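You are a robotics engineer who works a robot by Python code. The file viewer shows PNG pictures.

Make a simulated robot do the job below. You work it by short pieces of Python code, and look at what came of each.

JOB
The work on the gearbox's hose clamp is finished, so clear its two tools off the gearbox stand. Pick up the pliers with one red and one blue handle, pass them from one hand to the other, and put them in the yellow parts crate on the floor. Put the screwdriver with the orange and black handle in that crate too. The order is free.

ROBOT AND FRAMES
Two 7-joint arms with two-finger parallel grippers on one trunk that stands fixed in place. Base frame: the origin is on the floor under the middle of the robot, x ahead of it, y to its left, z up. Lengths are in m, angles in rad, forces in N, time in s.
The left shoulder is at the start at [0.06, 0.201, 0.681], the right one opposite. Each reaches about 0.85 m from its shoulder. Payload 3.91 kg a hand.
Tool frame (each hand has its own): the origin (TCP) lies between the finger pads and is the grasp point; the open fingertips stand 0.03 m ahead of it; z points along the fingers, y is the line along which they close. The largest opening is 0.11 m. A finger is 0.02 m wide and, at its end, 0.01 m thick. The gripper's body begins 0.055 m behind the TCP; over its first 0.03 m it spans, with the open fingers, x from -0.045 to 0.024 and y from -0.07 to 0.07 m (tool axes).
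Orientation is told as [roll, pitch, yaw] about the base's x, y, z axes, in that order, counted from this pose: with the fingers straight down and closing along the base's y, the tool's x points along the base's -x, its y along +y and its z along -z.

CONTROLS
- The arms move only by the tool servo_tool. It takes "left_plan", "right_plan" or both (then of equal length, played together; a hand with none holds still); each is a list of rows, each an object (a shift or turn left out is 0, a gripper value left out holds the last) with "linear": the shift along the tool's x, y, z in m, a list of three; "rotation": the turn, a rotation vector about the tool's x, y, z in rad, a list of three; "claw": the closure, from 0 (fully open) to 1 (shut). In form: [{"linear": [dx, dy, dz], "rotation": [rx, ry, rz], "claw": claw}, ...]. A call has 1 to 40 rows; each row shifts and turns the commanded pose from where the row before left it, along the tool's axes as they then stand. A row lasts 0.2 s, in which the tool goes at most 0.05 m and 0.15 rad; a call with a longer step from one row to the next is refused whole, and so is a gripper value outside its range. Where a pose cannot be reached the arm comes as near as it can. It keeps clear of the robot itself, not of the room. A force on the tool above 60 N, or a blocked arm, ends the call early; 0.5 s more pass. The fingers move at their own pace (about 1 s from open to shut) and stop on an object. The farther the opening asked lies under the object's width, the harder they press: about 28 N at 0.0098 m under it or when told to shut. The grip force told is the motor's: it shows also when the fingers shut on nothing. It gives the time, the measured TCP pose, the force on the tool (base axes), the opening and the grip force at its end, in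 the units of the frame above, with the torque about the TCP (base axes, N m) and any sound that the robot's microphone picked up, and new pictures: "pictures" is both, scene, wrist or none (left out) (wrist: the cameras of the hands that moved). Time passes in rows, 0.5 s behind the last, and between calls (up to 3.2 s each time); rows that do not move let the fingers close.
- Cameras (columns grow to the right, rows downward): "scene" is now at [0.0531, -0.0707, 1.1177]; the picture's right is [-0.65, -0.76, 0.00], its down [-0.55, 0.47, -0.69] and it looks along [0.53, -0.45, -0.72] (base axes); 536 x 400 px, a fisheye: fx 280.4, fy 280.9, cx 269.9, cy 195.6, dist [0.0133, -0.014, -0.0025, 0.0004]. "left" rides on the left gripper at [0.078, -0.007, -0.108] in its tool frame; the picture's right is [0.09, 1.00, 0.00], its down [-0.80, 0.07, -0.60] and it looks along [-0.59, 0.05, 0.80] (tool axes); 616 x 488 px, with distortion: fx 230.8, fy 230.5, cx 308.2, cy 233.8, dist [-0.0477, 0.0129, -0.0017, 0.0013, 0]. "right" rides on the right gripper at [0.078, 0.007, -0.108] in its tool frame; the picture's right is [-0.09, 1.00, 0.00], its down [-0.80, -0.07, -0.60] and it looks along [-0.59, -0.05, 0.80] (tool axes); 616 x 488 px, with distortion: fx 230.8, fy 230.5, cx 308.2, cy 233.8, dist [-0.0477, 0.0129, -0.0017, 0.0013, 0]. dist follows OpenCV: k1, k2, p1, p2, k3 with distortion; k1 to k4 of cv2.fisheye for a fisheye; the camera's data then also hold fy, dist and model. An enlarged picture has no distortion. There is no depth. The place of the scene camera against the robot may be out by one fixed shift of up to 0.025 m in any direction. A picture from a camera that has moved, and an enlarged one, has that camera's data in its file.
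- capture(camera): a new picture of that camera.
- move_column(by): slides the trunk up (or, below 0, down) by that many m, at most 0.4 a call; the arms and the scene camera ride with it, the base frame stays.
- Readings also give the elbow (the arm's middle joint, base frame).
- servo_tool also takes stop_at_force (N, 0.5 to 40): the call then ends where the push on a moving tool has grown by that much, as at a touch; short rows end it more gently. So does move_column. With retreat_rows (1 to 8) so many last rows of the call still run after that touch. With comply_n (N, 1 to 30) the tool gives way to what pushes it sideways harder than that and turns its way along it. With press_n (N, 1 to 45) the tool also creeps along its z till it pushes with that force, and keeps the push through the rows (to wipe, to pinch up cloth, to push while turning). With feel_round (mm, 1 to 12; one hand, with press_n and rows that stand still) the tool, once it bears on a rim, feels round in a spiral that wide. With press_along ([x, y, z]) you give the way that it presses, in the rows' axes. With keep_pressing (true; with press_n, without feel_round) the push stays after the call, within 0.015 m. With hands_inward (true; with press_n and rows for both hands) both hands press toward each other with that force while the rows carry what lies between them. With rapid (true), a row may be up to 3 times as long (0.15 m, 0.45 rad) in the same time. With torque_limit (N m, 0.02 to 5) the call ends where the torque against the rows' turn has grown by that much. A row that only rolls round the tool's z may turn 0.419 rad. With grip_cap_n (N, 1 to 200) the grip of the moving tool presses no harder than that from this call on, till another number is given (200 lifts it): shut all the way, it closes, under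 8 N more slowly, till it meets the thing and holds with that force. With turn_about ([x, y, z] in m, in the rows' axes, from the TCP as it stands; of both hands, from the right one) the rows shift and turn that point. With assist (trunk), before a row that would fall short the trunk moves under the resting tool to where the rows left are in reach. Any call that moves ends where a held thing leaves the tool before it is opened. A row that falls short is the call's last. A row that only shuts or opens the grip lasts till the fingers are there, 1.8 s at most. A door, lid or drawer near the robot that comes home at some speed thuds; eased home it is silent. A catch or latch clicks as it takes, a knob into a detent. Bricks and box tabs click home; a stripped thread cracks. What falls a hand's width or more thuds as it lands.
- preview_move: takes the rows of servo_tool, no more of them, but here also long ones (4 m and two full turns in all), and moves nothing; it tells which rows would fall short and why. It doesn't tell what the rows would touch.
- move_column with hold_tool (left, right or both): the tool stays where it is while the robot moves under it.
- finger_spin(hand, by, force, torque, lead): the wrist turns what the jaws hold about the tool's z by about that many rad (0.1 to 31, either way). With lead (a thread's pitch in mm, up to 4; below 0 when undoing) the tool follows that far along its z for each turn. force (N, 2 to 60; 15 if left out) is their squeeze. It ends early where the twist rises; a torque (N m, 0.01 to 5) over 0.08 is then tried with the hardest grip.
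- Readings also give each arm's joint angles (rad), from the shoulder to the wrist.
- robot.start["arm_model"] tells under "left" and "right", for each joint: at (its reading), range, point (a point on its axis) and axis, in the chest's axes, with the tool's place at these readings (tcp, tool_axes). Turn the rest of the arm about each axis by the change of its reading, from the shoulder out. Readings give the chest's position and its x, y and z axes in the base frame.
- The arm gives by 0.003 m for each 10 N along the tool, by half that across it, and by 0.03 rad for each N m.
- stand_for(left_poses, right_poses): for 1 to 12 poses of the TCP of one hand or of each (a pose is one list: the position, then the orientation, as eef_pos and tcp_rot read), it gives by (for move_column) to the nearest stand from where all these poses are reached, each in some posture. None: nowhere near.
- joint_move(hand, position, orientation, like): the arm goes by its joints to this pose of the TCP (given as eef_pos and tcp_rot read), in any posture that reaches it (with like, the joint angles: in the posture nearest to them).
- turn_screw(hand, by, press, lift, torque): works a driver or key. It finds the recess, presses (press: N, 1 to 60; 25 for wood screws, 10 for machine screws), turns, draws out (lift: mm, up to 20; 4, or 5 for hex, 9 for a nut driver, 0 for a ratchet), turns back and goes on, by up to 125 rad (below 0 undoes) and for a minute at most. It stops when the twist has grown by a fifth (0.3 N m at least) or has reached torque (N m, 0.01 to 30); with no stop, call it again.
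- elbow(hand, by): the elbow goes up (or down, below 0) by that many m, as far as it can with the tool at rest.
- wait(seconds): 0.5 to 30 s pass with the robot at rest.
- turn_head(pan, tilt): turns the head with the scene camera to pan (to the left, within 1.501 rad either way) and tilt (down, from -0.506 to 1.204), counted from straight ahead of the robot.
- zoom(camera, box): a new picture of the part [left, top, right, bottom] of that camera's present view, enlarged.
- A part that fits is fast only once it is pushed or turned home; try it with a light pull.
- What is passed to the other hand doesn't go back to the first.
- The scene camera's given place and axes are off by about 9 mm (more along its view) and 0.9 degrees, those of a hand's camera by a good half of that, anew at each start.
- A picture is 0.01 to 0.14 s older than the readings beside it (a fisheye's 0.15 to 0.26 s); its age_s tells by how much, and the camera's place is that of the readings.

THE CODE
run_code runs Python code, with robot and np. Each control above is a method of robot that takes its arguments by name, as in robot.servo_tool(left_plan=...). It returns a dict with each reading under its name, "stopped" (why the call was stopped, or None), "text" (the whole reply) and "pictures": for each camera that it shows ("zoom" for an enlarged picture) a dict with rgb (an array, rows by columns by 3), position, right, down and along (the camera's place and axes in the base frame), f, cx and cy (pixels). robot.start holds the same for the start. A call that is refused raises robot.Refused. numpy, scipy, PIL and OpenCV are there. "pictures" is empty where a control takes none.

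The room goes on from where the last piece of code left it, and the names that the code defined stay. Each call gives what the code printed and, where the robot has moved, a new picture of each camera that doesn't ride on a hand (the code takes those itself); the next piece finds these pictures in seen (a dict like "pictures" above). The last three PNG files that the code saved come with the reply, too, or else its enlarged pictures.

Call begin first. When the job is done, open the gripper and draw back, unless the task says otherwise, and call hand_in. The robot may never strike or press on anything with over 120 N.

Request:
begin()

```text
The code runs in /workdir/runs/start0.
time: 0.0
left_eef_pos: [0.4378, -0.0787, 0.6588]
left_tcp_rot: [0.003, 0.001, -0.002]
left_ft_force: [0.5, -0.2, -0.1]
left_wrist_torque: [0.0, 0.02, 0.01]
left_finger_gap: 0.1099
left_grip_force: 0.0
left_joint angles: [-0.773, 0.77, -0.099, 1.367, -0.209, 1.243, 0.785]
left_elbow: [0.2265, 0.1309, 0.9632]
right_eef_pos: [0.368, -0.439, 0.6158]
right_tcp_rot: [0.003, 0.002, 0.0]
right_ft_force: [-0.9, 0.1, -0.3]
right_wrist_torque: [-0.01, 0.03, 0.01]
right_finger_gap: 0.1099
right_grip_force: 0.0
right_joint angles: [0.421, 0.192, -0.11, 1.768, -0.328, 1.026, -0.377]
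right_elbow: [0.1159, -0.3411, 0.9831]
trunk travel left (down, up): [-0.125, 0.465]
chest position: [0.001, -0.0006, 0.6798]
chest axes: [[1.0, 0.0, -0.0016], [0.0, 1.0, 0.0012], [0.0016, -0.0012, 1.0]]
head pan, tilt: [-0.705, 0.803]
at 0 s; pictures: scene
```

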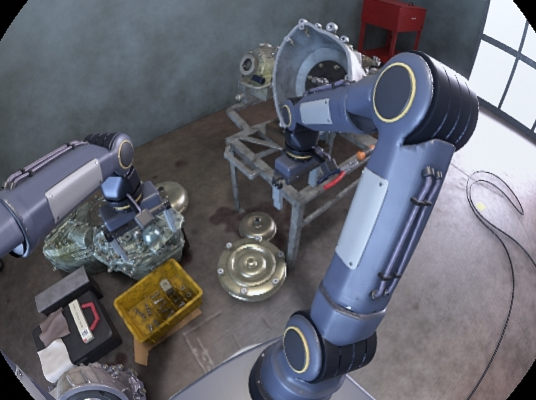

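```python
import numpy as np, cv2
from PIL import Image
print(robot.start.keys())
print(robot.start['arm_model'])
def save(p,name,scale=1):
    im=Image.fromarray(p['rgb'])
    if scale!=1: im=im.resize((int(im.width*scale),int(im.height*scale)),Image.LANCZOS)
    im.save(name)
r=robot.capture(camera='right'); save(r['pictures']['right'],'r.png',2)
print({k:v for k,v in r['pictures']['right'].items() if k!='rgb'})
l=robot.capture(camera='left'); save(l['pictures']['left'],'l.png',2)
z=robot.zoom(camera='scene',box=[220,90,400,230]); save(z['pictures']['zoom'],'z.png')
print({k:v for k,v in z['pictures']['zoom'].items() if k!='rgb'})
print({k:v for k,v in robot.start['pictures']['scene'].items() if k!='rgb'})
```

```text
dict_keys(['stopped', 'text', 'time', 'left_eef_pos', 'left_tcp_rot', 'left_ft_force', 'left_wrist_torque', 'left_finger_gap', 'left_grip_force', 'left_joint angles', 'left_elbow', 'right_eef_pos', 'right_tcp_rot', 'right_ft_force', 'right_wrist_torque', 'right_finger_gap', 'right_grip_force', 'right_joint angles', 'right_elbow', 'trunk travel left (down, up)', 'chest position', 'chest axes', 'head pan, tilt', 'pictures', 'arm_model'])
{'left': {'at': [-0.77405, 0.76917, -0.09948, 1.36572, -0.20892, 1.2432, 0.7854], 'range': [[-2.25147, 2.25147], [-1.46608, 2.05949], [-2.56563, 2.56563], [0.03491, 2.6529], [-2.86234, 2.86234], [-2.00713, 2.00713], [-3.00197, 3.00197]], 'point': [[0.0591, 0.1469, -0.151], [0.0589, 0.2022, 0.0001], [0.1092, 0.181, 0.0855], [0.2265, 0.1315, 0.2849], [0.2935, 0.0646, 0.253], [0.4357, -0.0775, 0.1853], [0.4358, -0.0776, 0.1153]], 'axis': [[-0.0015, 0.3441, 0.939], [0.6994, 0.6714, -0.2449], [-0.496, 0.2093, -0.8428], [0.6449, 0.7387, -0.1961], [-0.6703, 0.6699, 0.3193], [0.7071, 0.7072, 0.0005], [-0.0023, 0.0015, 1.0]], 'slides':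 [False, False, False, False, False, False, False], 'tcp': [0.4361, -0.0778, -0.0197], 'tool_axes': [[-1.0, 0.0, -0.0023], [0.0, 1.0, -0.0015], [0.0023, -0.0015, -1.0]]}, 'right': {'at': [0.42062, 0.19164, -0.11013, 1.76767, -0.32882, 1.02643, -0.37769], 'range': [[-2.25147, 2.25147], [-1.46608, 2.05949], [-2.56563, 2.56563], [0.03491, 2.6529], [-2.86234, 2.86234], [-2.00713, 2.00713], [-3.00197, 3.00197]], 'point': [[0.0591, -0.1456, -0.1507], [0.0589, -0.2006, 0.0006], [0.0764, -0.242, 0.0915], [0.1172, -0.3387, 0.3035], [0.1967, -0.3702, 0.252], [0.3656, -0.4374, 0.1427], [0.3658, -0.4375, 0.0727]], 'axis': [[0.0015, 0.3417, -0.9398], [0.4079, 0.8578, 0.3126], [0.1724, -0.4086, 0.8963], [0.5039, 0.8184, 0.2762], [0.7963, -0.3163, -0.5156], [0.3689, 0.9295, -0.0005], [0.0023, -0.0014, -1.0]], 'slides': [False, False, False, False, False, False, False], 'tcp': [0.3661, -0.4377, -0.0623], 'tool_axes': [[-1.0, 0.0001, -0.0023], [0.0001, 1.0, -0.0014], [0.0023, -0.0014, -1.0]]}}
{'position': array([ 0.2899, -0.4331,  0.7245]), 'right': array([8.830e-02, 9.961e-01, 5.000e-04]), 'down': array([ 0.8022, -0.0714,  0.5928]), 'along': array([ 0.5905, -0.0519, -0.8054]), 'f': 230.8, 'cx': 308.2, 'cy': 233.8, 'fy': 230.5, 'dist': array([-0.0477,  0.0129, -0.0017,  0.0013,  0.    ]), 'model': 'radial', 'age_s': 0.045}
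{'position': array([ 0.0531, -0.0707,  1.1177]), 'right': array([-6.486e-01, -7.611e-01,  1.000e-04]), 'down': array([-0.5483,  0.4671, -0.6937]), 'along': array([ 0.5279, -0.45  , -0.7203]), 'f': 749.6, 'cx': 141.1, 'cy': 378.0, 'age_s': 0.213}
{'position': array([ 0.0531, -0.0707,  1.1177]), 'right': array([-6.486e-01, -7.611e-01,  1.000e-04]), 'down': array([-0.5483,  0.4671, -0.6937]), 'along': array([ 0.5279, -0.45  , -0.7203]), 'f': 280.4, 'cx': 269.9, 'cy': 195.6, 'fy': 280.9, 'dist': array([ 0.0133, -0.014 , -0.0025,  0.0004]), 'model': 'fisheye', 'age_s': 0.213}
at 0 s; pictures: r.png, l.png, z.png
```

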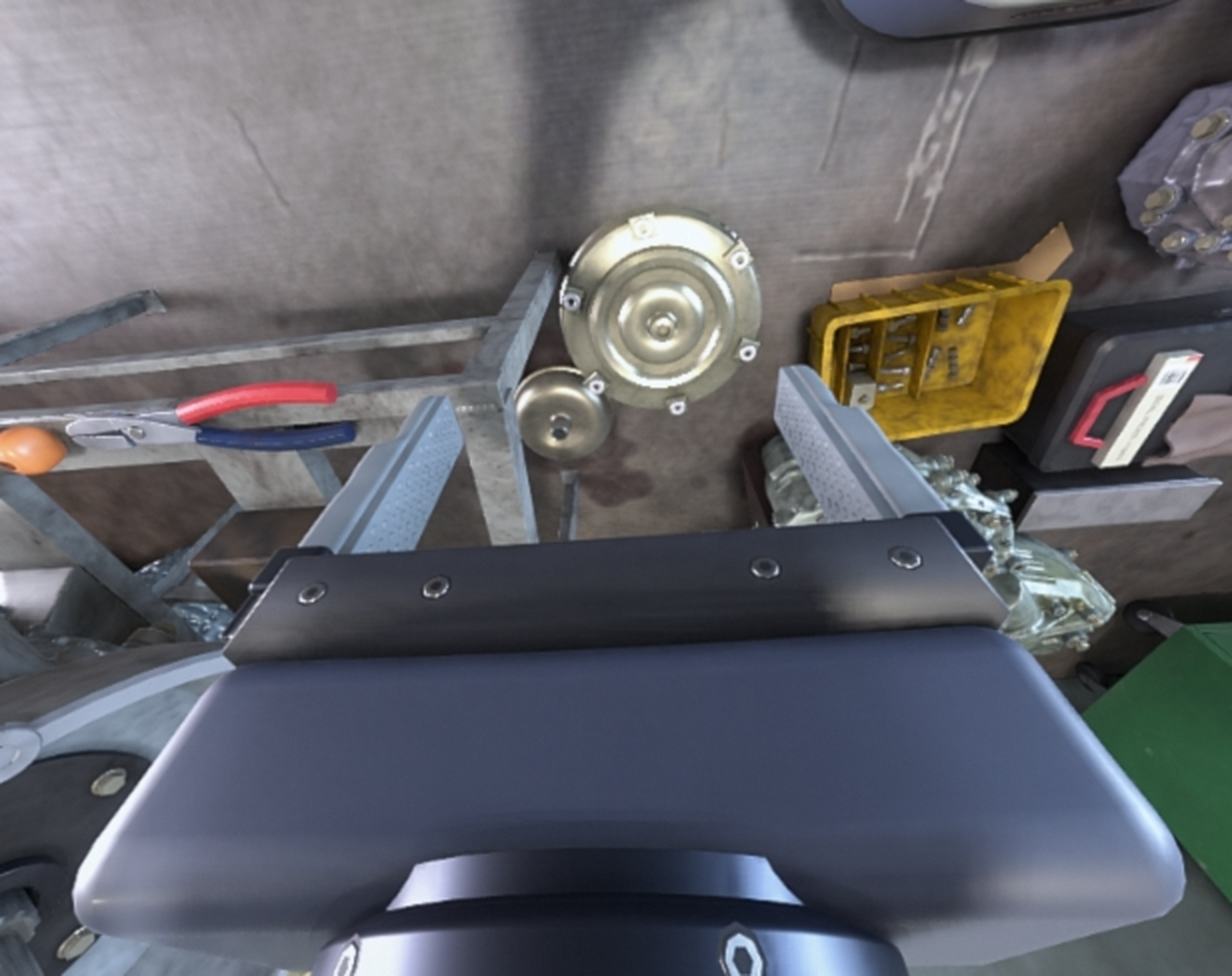

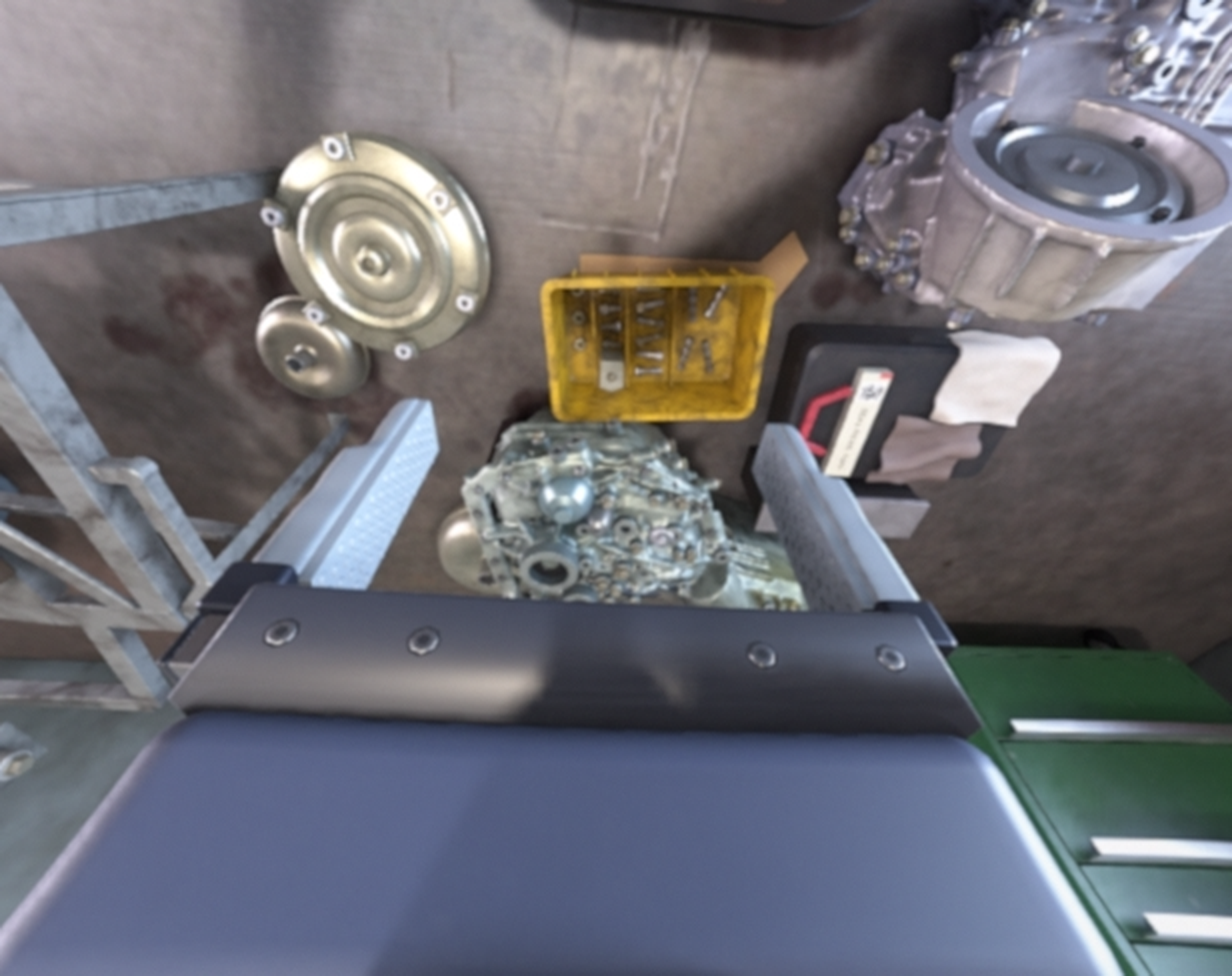

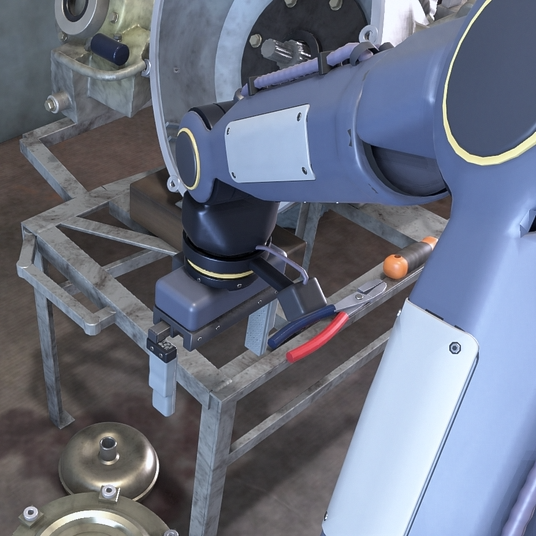

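```python
from scipy.spatial.transform import Rotation as Rot
def ray(p,u,v):
    fx=p['f']; fy=p.get('fy',fx)
    K=np.array([[fx,0,p['cx']],[0,fy,p['cy']],[0,0,1.]])
    pt=np.array([[[u,v]]],float)
    m=p.get('model')
    if m=='fisheye': x,y=cv2.fisheye.undistortPoints(pt,K,np.array(p['dist'],float))[0,0]
    elif m=='radial': x,y=cv2.undistortPointsIter(pt,K,np.array(p['dist'],float),None,None,(3,100,1e-9))[0,0]
    else: x,y=(u-p['cx'])/fx,(v-p['cy'])/fy
    d=x*np.array(p['right'])+y*np.array(p['down'])+np.array(p['along'])
    return np.array(p['position']),d/np.linalg.norm(d)
def proj(p,P):
    P=np.array(P,float)-p['position']
    c=np.array([P@p['right'],P@p['down'],P@p['along']])
    fx=p['f']; fy=p.get('fy',fx)
    K=np.array([[fx,0,p['cx']],[0,fy,p['cy']],[0,0,1.]])
    m=p.get('model')
    if m=='fisheye': return cv2.fisheye.projectPoints(c.reshape(1,1,3),np.zeros(3),np.zeros(3),K,np.array(p['dist'],float))[0].ravel()
    d=np.array(p['dist'],float) if m=='radial' else np.zeros(5)
    return cv2.projectPoints(c.reshape(1,1,3),np.zeros(3),np.zeros(3),K,d)[0].ravel()
def tri(*rays):
    A=np.zeros((3,3));b=np.zeros(3)
    for o,d in rays:
        M=np.eye(3)-np.outer(d,d);A+=M;b+=M@o
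    P=np.linalg.solve(A,b)
    return P.round(4),[round(float(np.linalg.norm(np.cross(P-o,d))),4) for o,d in rays]
def onz(r,z):
    o,d=r; return (o+d*(z-o[2])/d[2]).round(4)
R0=np.diag([-1.,1,-1])
def Rof(rpy): return Rot.from_euler('xyz',rpy).as_matrix()@R0
def rpy_of(R): return Rot.from_matrix(R@R0.T).as_euler('xyz')
pr0=r['pictures']['right']; pl0=l['pictures']['left']; pz0=z['pictures']['zoom']; ps0=robot.start['pictures']['scene']
print('red end',tri(ray(pr0,336/2,393/2),ray(pz0,289,357)))
print('blue end',tri(ray(pr0,354/2,432/2),ray(pz0,270,345)))
print('pivot',tri(ray(pr0,137/2,432/2),ray(pz0,358,298)))
print('orange butt',tri(ray(pr0,33/2,450/2),ray(pz0,395,266)))
print('corner',tri(ray(pr0,505/2,378/2),ray(pz0,219,399)))
print('big disc',tri(ray(pr0,661/2,325/2),ray(pl0,372/2,262/2),ray(ps0,254,264)))
for n,a,b,c in [('c1',(820,310),(546,282),(174,259)),('c2',(1070,283),(773,280),(113,302)),('c3',(1020,422),(752,415),(143,343)),('c4',None,(556,418),(203,292))]:
    print(n, onz(ray(pl0,b[0]/2,b[1]/2),0.12), onz(ray(ps0,*c),0.12))
    if a: print(tri(ray(pr0,a[0]/2,a[1]/2),ray(pl0,b[0]/2,b[1]/2)))
z=robot.zoom(camera='scene',box=[100,240,220,360]); save(z['pictures']['zoom'],'z.png'); pzc=z['pictures']['zoom']
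z=robot.zoom(camera='left',box=[260,115,410,235]); save(z['pictures']['zoom'],'z2.png'); pzl=z['pictures']['zoom']
z=robot.zoom(camera='right',box=[0,150,200,280]); save(z['pictures']['zoom'],'z3.png'); pzr=z['pictures']['zoom']
```

```text
red end (array([ 0.3232, -0.4782,  0.6569]), [0.005, 0.005])
blue end (array([ 0.3451, -0.4875,  0.6443]), [0.0109, 0.0109])
pivot (array([ 0.4062, -0.719 ,  0.5217]), [0.0139, 0.0139])
orange butt (array([ 0.437, -0.856,  0.482]), [0.016, 0.016])
corner (array([ 0.3987, -0.4923,  0.5164]), [0.0152, 0.0152])
big disc (array([ 0.5167, -0.3912,  0.1304]), [0.0157, 0.0057, 0.01])
c1 [ 0.5332 -0.1647  0.12  ] [ 0.7644 -0.1418  0.12  ]
(array([ 0.5299, -0.1673,  0.0793]), [0.0139, 0.0139])
c2 [0.5031 0.1402 0.12  ] [0.7416 0.1831 0.12  ]
(array([0.499 , 0.1433, 0.1132]), [0.0056, 0.0056])
c3 [0.7112 0.1658 0.12  ] [0.5152 0.1484 0.12  ]
(array([0.7109, 0.1687, 0.1131]), [0.0036, 0.0036])
c4 [ 0.7445 -0.1484  0.12  ] [ 0.5582 -0.1604  0.12  ]
at 0 s; pictures: z.png, z2.png, z3.png
```

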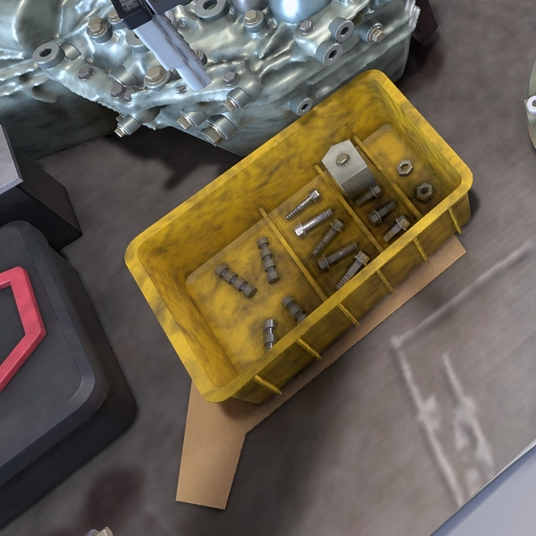

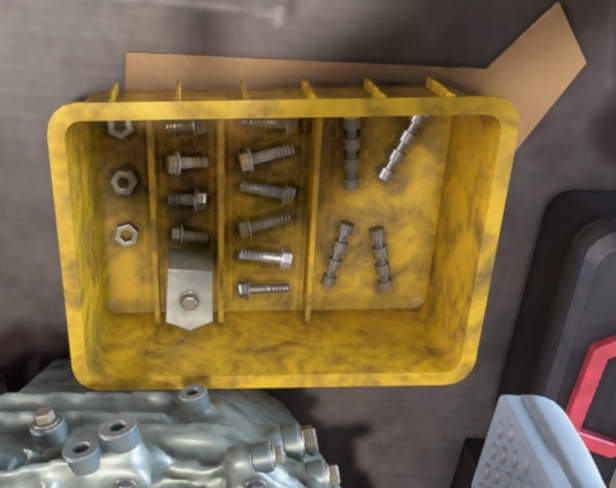

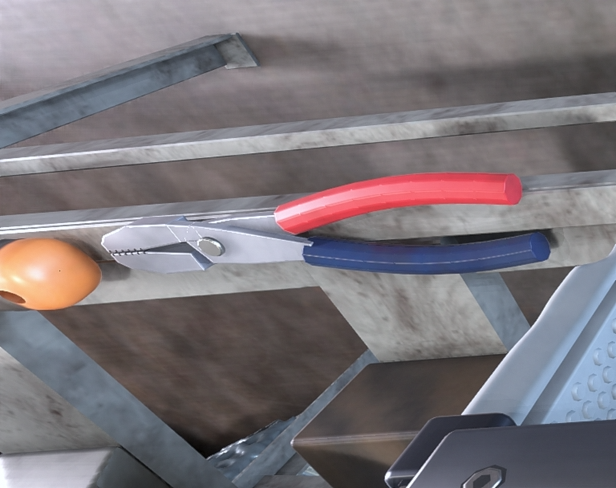

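```python
S={'last':robot.start}
def upd(r):
    S['last']=r; return r
def pose(h):
    r=S['last']; return np.array(r[h+'_eef_pos']),Rof(r[h+'_tcp_rot'])
def rows_to(p0,Ra,p1,Rb,step=0.04,rstep=0.12,n=None,claw=None):
    rv=Rot.from_matrix(Ra.T@Rb).as_rotvec()
    if n is None: n=max(1,int(np.ceil(np.linalg.norm(p1-p0)/step-1e-6)),int(np.ceil(np.linalg.norm(rv)/rstep-1e-6)))
    rows=[];R=Ra.copy();dR=Rot.from_rotvec(rv/n).as_matrix()
    for i in range(n):
        row={'linear':(R.T@((p1-p0)/n)).tolist(),'rotation':(rv/n).tolist()}
        if claw is not None: row['claw']=claw
        rows.append(row);R=R@dR
    return rows
def show(r,hs=('left','right')):
    print('t',r['time'],'stopped',r['stopped'])
    for h in hs:
        print(h,'pos',r[h+'_eef_pos'],'rot',r[h+'_tcp_rot'],'F',r[h+'_ft_force'],'T',r[h+'_wrist_torque'],'gap',r[h+'_finger_gap'],'grip',r[h+'_grip_force'],'elbow',r[h+'_elbow'],'q',r[h+'_joint angles'])
    extra=[x for x in r['text'].split('\n') if not any(x.startswith(k) for k in ('left_','right_','time','chest','head','trunk'))]
    if extra: print('  >>',extra)
def plan(h,p=None,R=None,**k):
    p0,Ra=pose(h)
    return rows_to(p0,Ra,p0 if p is None else np.array(p,float),Ra if R is None else R,**k)
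def move(h,p=None,R=None,step=0.04,rstep=0.12,claw=None,n=None,**kw):
    rows=plan(h,p,R,step=step,rstep=rstep,claw=claw,n=n)
    r=upd(robot.servo_tool(**{h+'_plan':rows},**kw)); show(r,(h,)); return r
def prev(h,p=None,R=None,**k):
    r=robot.preview_move(**{h+'_plan':plan(h,p,R,**k)}); print(r['text'][-900:]); return r
def cap(c,name=None,scale=2):
    p=robot.capture(camera=c)['pictures'][c]
    if name: save(p,name,scale)
    return p
def zoom(c,box,name=None,scale=1):
    p=robot.zoom(camera=c,box=[int(b) for b in box])['pictures']['zoom']
    if name: save(p,name,scale)
    return p
move('right',[0.31,-0.50,0.70])
pr1=cap('right','r.png')
```

```text
t 1.8 stopped None
right pos [0.3099, -0.5008, 0.7006] rot [0.003, 0.002, 0.0] F [-0.1, 0.3, -0.3] T [-0.01, 0.0, -0.03] gap 0.1099 grip 0.0 elbow [0.0703, -0.3207, 1.0] q [0.513, 0.03, -0.173, 1.616, -0.276, 1.281, -0.635]
  >> ["right joints allow a turn about the tool's z of: [3.491, -2.269]"]
at 2 s; pictures: scene, r.png
```

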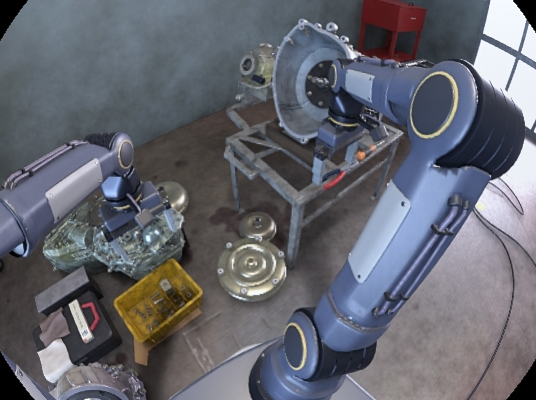

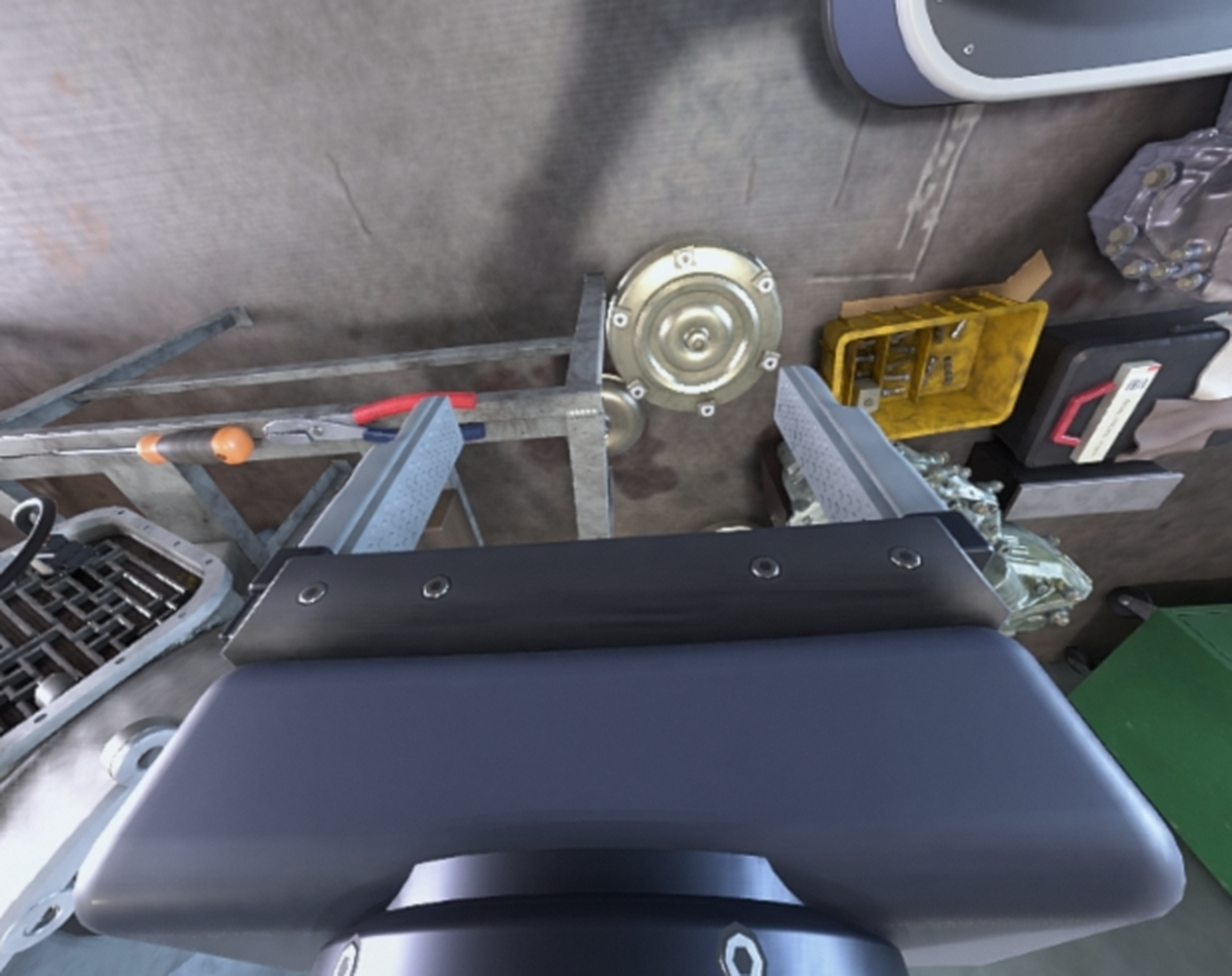

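```python
for n,a,b in [('red end',(336,393),(476,399)),('blue end',(354,432),(484,430)),('pivot',(137,432),(316,429)),('tip',(66,431),(262,430)),('butt',(66,452),(254,446)),('corner',(505,378),(586,398))]:
    print(n,tri(ray(pr0,a[0]/2,a[1]/2),ray(pr1,b[0]/2,b[1]/2)))
move('right',[0.29,-0.66,0.70])
pr2=cap('right','r.png')
```

```text
red end (array([ 0.4123, -0.6329,  0.4495]), [0.0007, 0.0007])
blue end (array([ 0.4437, -0.6339,  0.4495]), [0.0002, 0.0002])
pivot (array([ 0.424 , -0.7846,  0.4582]), [0.0007, 0.0007])
tip (array([ 0.4187, -0.8343,  0.4597]), [0.0, 0.0])
butt (array([ 0.4381, -0.8573,  0.4544]), [0.0002, 0.0002])
corner (array([ 0.4548, -0.5434,  0.3696]), [0.0057, 0.0057])
t 3.2 stopped None
right pos [0.2904, -0.6585, 0.7001] rot [0.005, 0.001, -0.001] F [0.3, -0.3, 0.3] T [0.02, 0.01, -0.01] gap 0.1099 grip 0.2 elbow [0.1357, -0.3873, 0.9502] q [0.796, 0.346, -0.305, 1.075, -0.065, 1.431, -1.068]
  >> ["right joints allow a turn about the tool's z of: [4.538, -2.094]"]
at 3 s; pictures: scene, r.png
```

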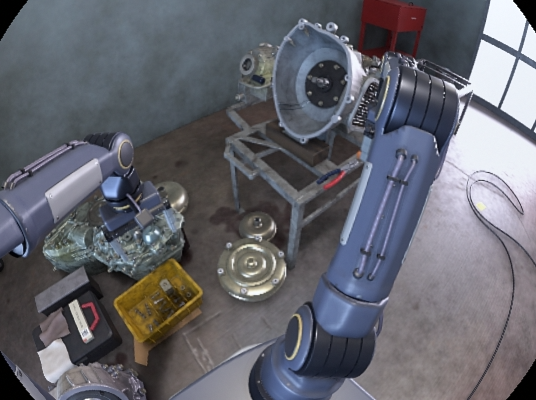

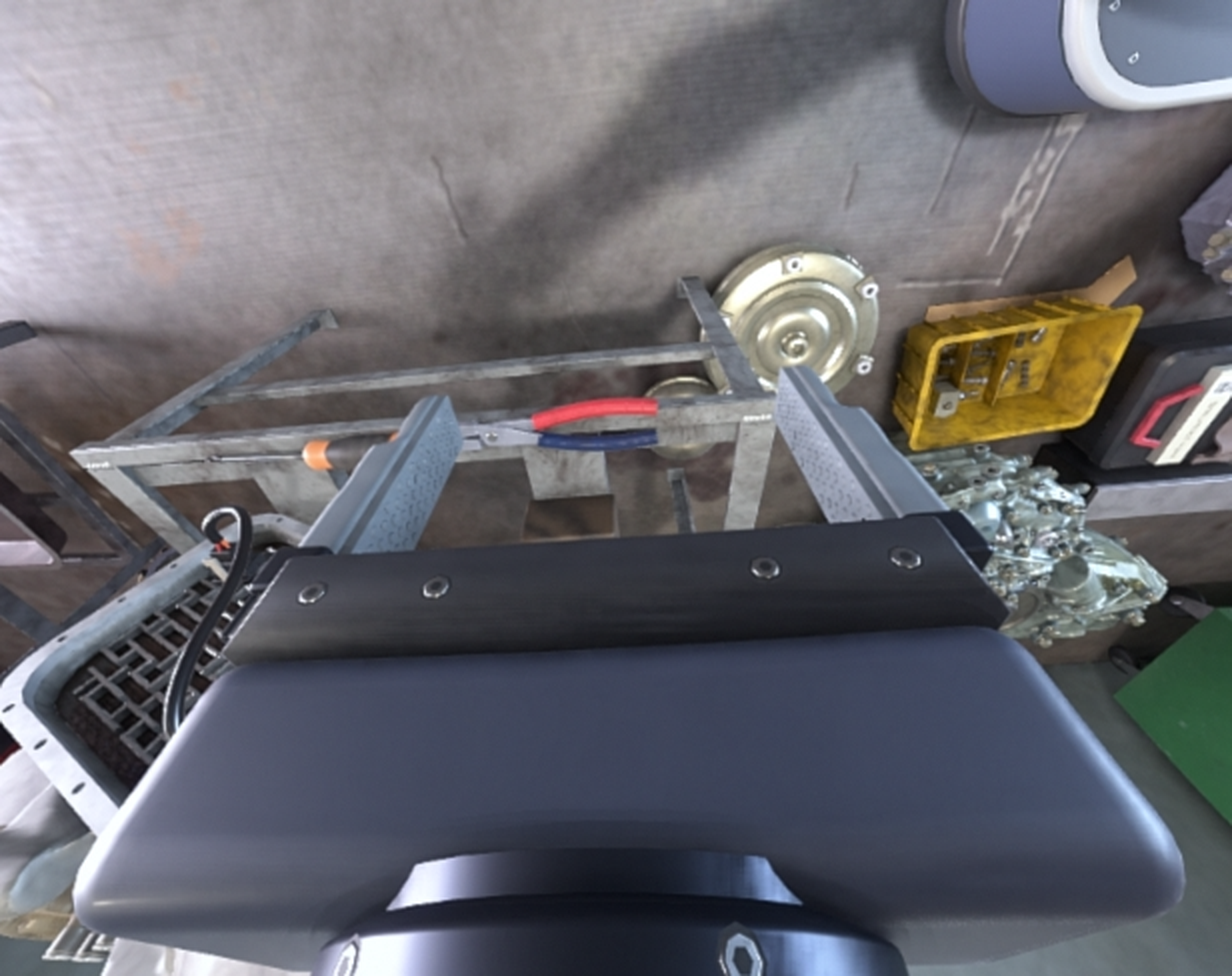

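```python
for n,a,b,c in [('red end',(336,393),(476,399),(657,405)),('blue end',(354,432),(484,430),(657,436)),('pivot',(137,432),(316,429),(491,437))]:
    print(n,tri(ray(pr0,a[0]/2,a[1]/2),ray(pr1,b[0]/2,b[1]/2),ray(pr2,c[0]/2,c[1]/2)))
print('sd front',tri(ray(pr1,138/2,448/2),ray(pr2,303/2,455/2)))
print('hose',tri(ray(pr1,30/2,500/2),ray(pr2,228/2,510/2)))
pz2=zoom('right',[220,165,400,285],'z.png',1.5)
pz3=zoom('right',[20,180,220,340],'z2.png',1.5)
pzs=zoom('scene',[220,10,420,230],'z3.png',2)
```

```text
red end (array([ 0.4116, -0.6328,  0.4492]), [0.0014, 0.0, 0.0014])
blue end (array([ 0.4433, -0.6338,  0.4493]), [0.0006, 0.0003, 0.0009])
pivot (array([ 0.4236, -0.7835,  0.4591]), [0.0007, 0.0007, 0.0001])
sd front (array([ 0.4249, -0.9635,  0.4628]), [0.0002, 0.0002])
hose (array([ 0.4186, -0.9766,  0.5453]), [0.0002, 0.0002])
at 3 s; pictures: z.png, z2.png, z3.png
```

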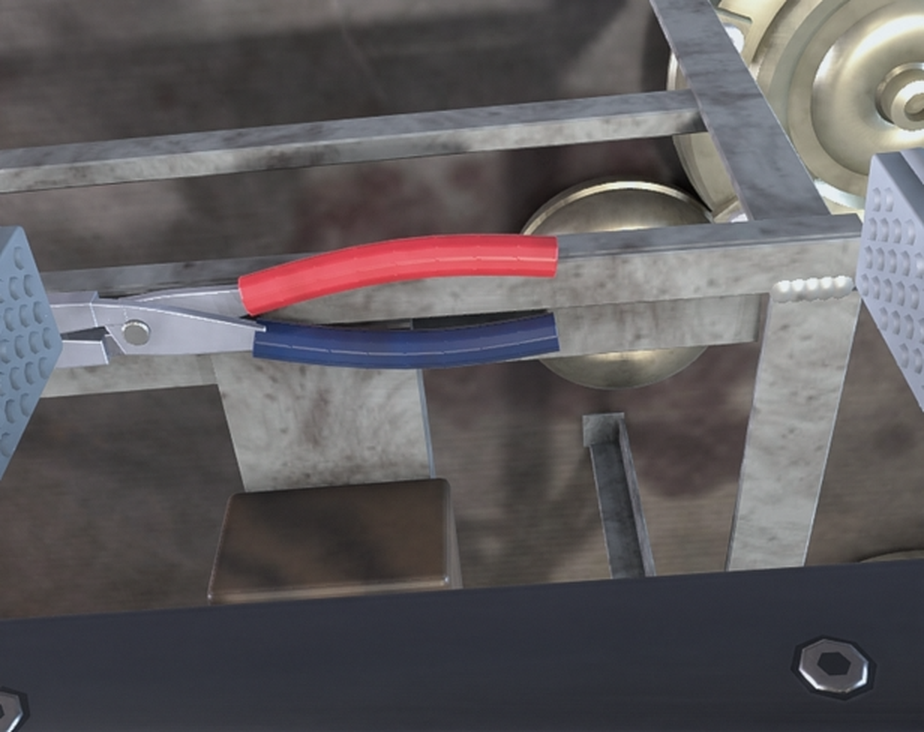

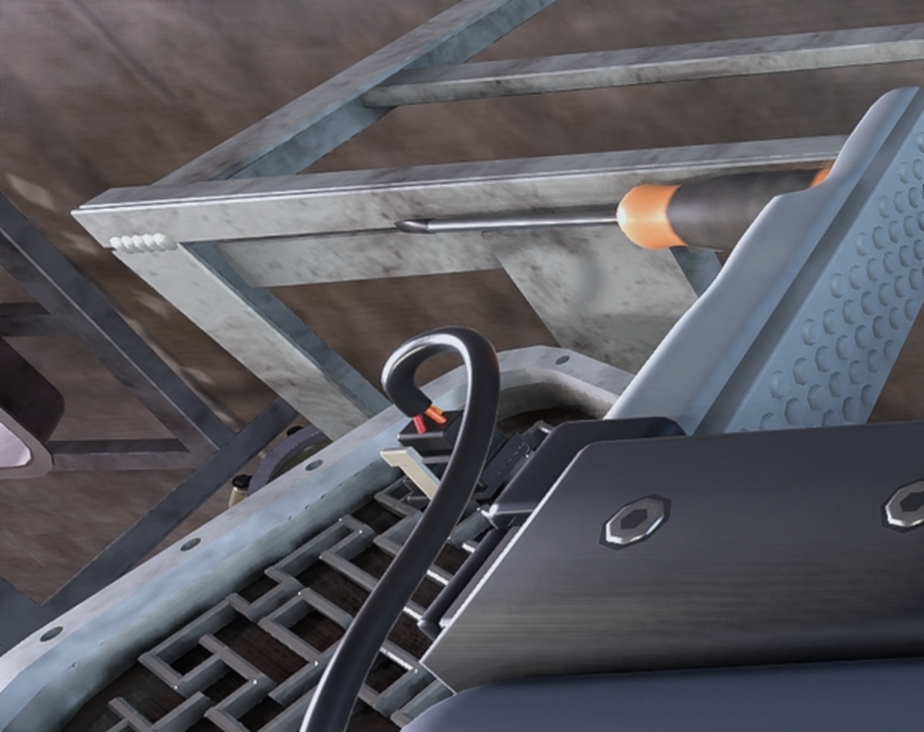

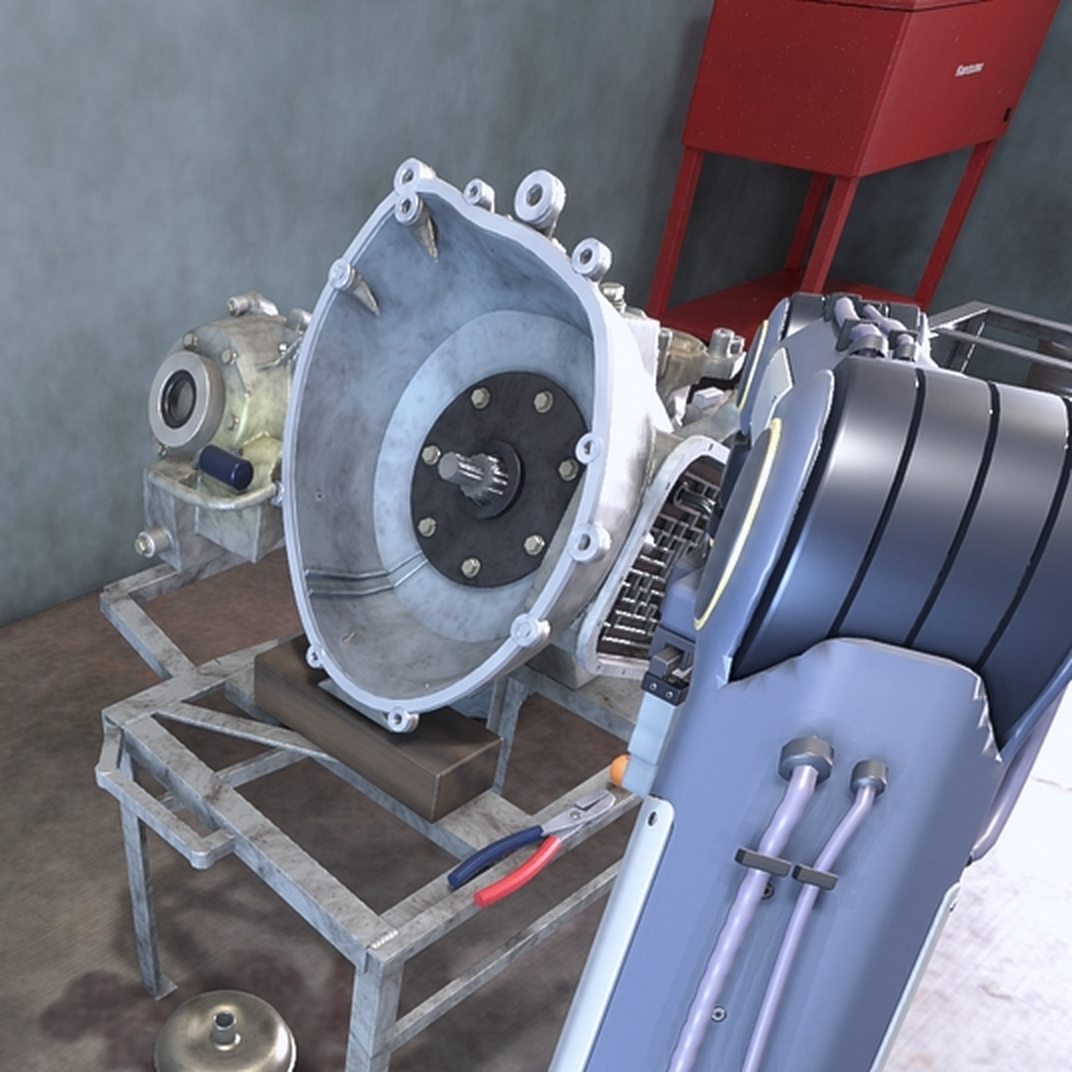

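```python
for n,a,b in [('lug1',(138,750),(528,630)),('lug2',(45,915),(586,540)),('pan corner',(215,575),(595,660))]:
    print(n,tri(ray(pr1,a[0]/2,a[1]/2),ray(pzs,b[0]/2,b[1]/2)))
print('pan hole',tri(ray(pr1,120/2,512/2),ray(pz3,562/1.5,359/1.5)))
print('check red end scene',tri(ray(pr2,657/2,405/2),ray(pzs,480/2,900/2)))
print('sd tip',onz(ray(pz3,395/1.5,226/1.5),0.447))
for n,uv in [('rail near edge',(570,253)),('rail far',(570,305)),('corner',(855,235)),('railL near',(60,292))]:
    print(n,onz(ray(pz2,uv[0]/1.5,uv[1]/1.5),0.443))
print('weld',tri(ray(pr1,583/2,412/2),ray(pr2,757/2,418/2),ray(pr0,482/2,408/2)))
AM=robot.start['arm_model']
def fk(h,q,chest=None,full=False):
    m=AM[h]; T=np.eye(4); pts=[]
    for i in range(7):
        a=np.array(m['axis'][i]);a=a/np.linalg.norm(a);p=np.array(m['point'][i])
        pts.append(T[:3,:3]@p+T[:3,3])
        Ri=Rot.from_rotvec(a*(q[i]-m['at'][i])).as_matrix()
        Ti=np.eye(4);Ti[:3,:3]=Ri;Ti[:3,3]=p-Ri@p
        T=T@Ti
    c=np.array(S['last']['chest position']) if chest is None else np.array(chest)
    A=np.array(S['last']['chest axes']).T
    P=c+A@(T[:3,:3]@np.array(m['tcp'])+T[:3,3]); R=A@T[:3,:3]@np.array(m['tool_axes']).T
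    if full: return P,R,[c+A@p for p in pts]
    return P,R
P,R,pts=fk('right',S['last']['right_joint angles'],full=True);print(P,rpy_of(R),np.round(pts,3))
print(S['last']['chest position'])
```

```text
lug1 (array([ 0.4414, -0.6922,  0.7205]), [0.032, 0.032])
lug2 (array([ 0.4503, -0.7186,  0.7724]), [0.0103, 0.0103])
pan corner (array([ 0.5882, -0.9859,  0.4861]), [0.0109, 0.0109])
pan hole (array([ 0.4795, -1.0016,  0.4888]), [0.0002, 0.0002])
check red end scene (array([ 0.4172, -0.6328,  0.4688]), [0.0158, 0.0158])
sd tip [ 0.4305 -1.0779  0.447 ]
rail near edge [ 0.4145 -0.6277  0.443 ]
rail far [ 0.4359 -0.6283  0.443 ]
corner [ 0.4163 -0.5279  0.443 ]
railL near [ 0.414  -0.8115  0.443 ]
weld (array([ 0.4372, -0.5408,  0.4412]), [0.0009, 0.001, 0.0007])
[ 0.28820202 -0.65751964  0.70070395] [ 0.0037407   0.00192281 -0.00072544] [[ 0.06  -0.146  0.529]
 [ 0.06  -0.202  0.68 ]
 [ 0.084 -0.257  0.761]
 [ 0.14  -0.388  0.95 ]
 [ 0.188 -0.474  0.936]
 [ 0.289 -0.658  0.906]
 [ 0.288 -0.658  0.836]]
[0.001, -0.0009, 0.6798]
at 3 s; pictures: none, as the robot has not moved
```

```python
def Rzy(zdir,ydir):
    z=np.array(zdir,float);z/=np.linalg.norm(z);y=np.array(ydir,float);y=y-z*(y@z);y/=np.linalg.norm(y)
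    return np.column_stack([np.cross(y,z),y,z])
move('right',[0.30,-0.50,0.68])
Rv=Rzy([0,-np.sin(0.7),-np.cos(0.7)],[1,0,0]); print(Rv)
prev('right',[0.36,-0.52,0.62],Rv)
```

```text
t 4.6 stopped None
right pos [0.2972, -0.4983, 0.6797] rot [-0.001, 0.0, -0.003] F [0.1, 0.4, 0.2] T [0.0, -0.02, -0.03] gap 0.1099 grip 0.0 elbow [0.0637, -0.321, 0.9953] q [0.515, 0.017, -0.209, 1.695, -0.278, 1.204, -0.651]
  >> ["right joints allow a turn about the tool's z of: [3.665, -2.269]"]
[[ 0.          1.          0.        ]
 [ 0.76484219  0.         -0.64421769]
 [-0.64421769  0.         -0.76484219]]
every row is in reach
at 5 s; pictures: scene
```

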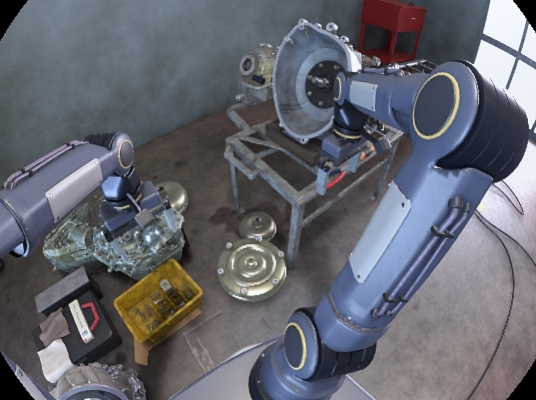

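```python
move('right',[0.36,-0.52,0.62],Rv)
pr3=cap('right','r.png')
```

```text
t 8.1 stopped None
right pos [0.3621, -0.5213, 0.6194] rot [0.005, -0.696, -1.569] F [0.2, -0.1, -0.9] T [0.02, 0.0, 0.01] gap 0.1099 grip 0.0 elbow [0.1299, -0.3346, 0.981] q [0.314, 0.218, -0.15, 1.95, -1.295, 0.906, 1.953]
  >> ["right joints allow a turn about the tool's z of: [1.047, -4.887]"]
at 8 s; pictures: scene, r.png
```

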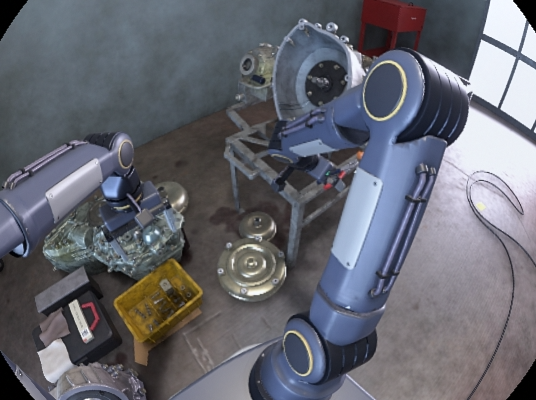

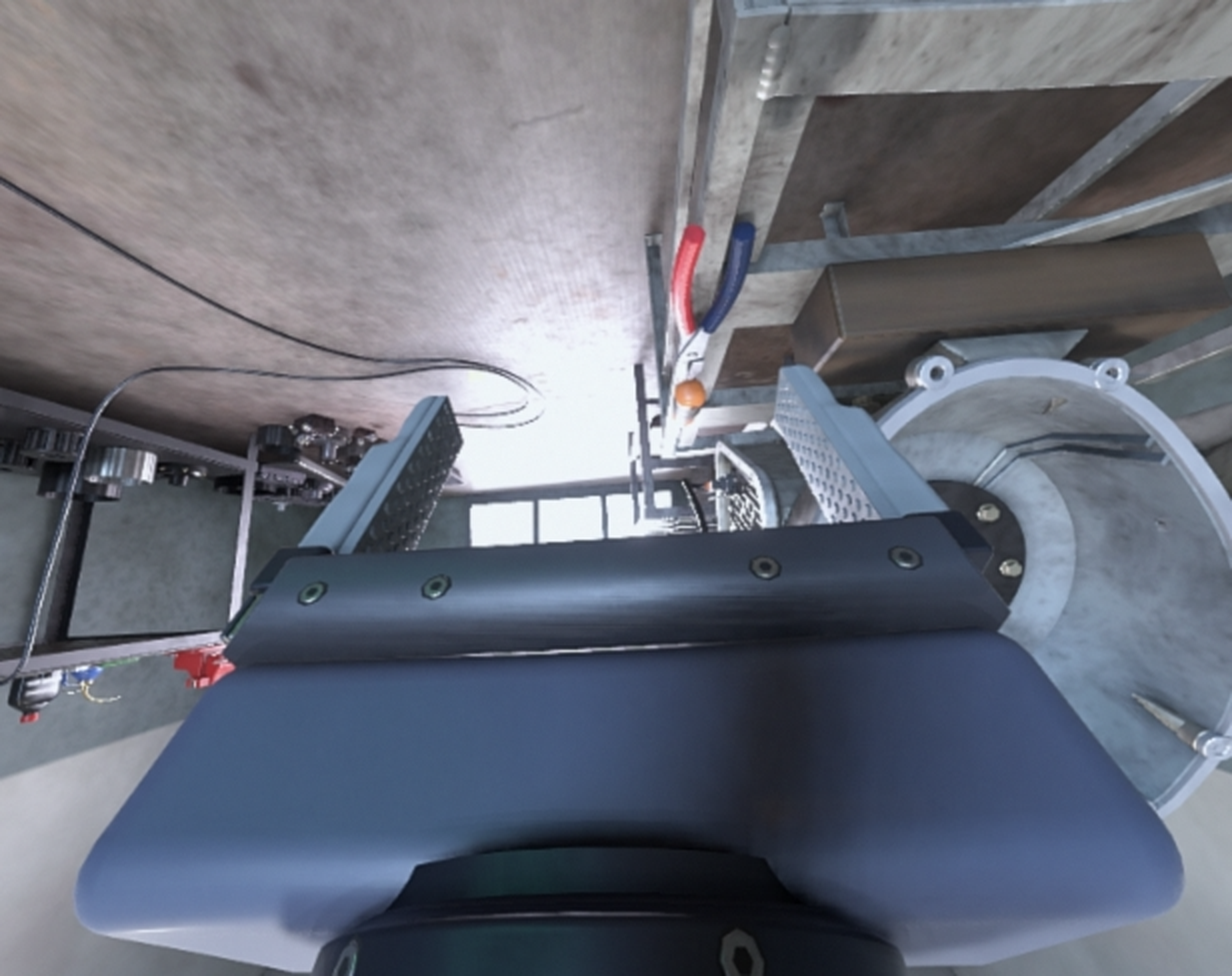

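```python
Rv2=Rzy([0.1,-np.sin(0.95),-np.cos(0.95)],[1,0,0])
move('right',[0.37,-0.52,0.86],Rv2)
pr4=cap('right','r.png')
move('right',[0.26,-0.58,0.86],Rv2)
pr5=cap('right','r2.png')
```

```text
t 9.9 stopped None
right pos [0.3723, -0.5178, 0.8625] rot [0.089, -0.951, -1.564] F [0.0, 0.1, 0.1] T [0.02, 0.01, 0.02] gap 0.1099 grip 0.1 elbow [0.0402, -0.312, 0.9962] q [0.124, -0.058, -0.003, 1.637, -1.299, 1.349, 1.541]
  >> ["right joints allow a turn about the tool's z of: [1.396, -4.538]"]
t 11.2 stopped None
right pos [0.2584, -0.5829, 0.858] rot [0.098, -0.949, -1.568] F [-0.2, 0.0, -0.1] T [0.02, -0.03, -0.02] gap 0.1099 grip 0.0 elbow [-0.0478, -0.288, 0.9913] q [0.223, -0.332, -0.19, 1.794, -1.276, 1.11, 1.34]
  >> ["right joints allow a turn about the tool's z of: [1.745, -4.363]"]
at 11 s; pictures: scene, r.png, r2.png
```

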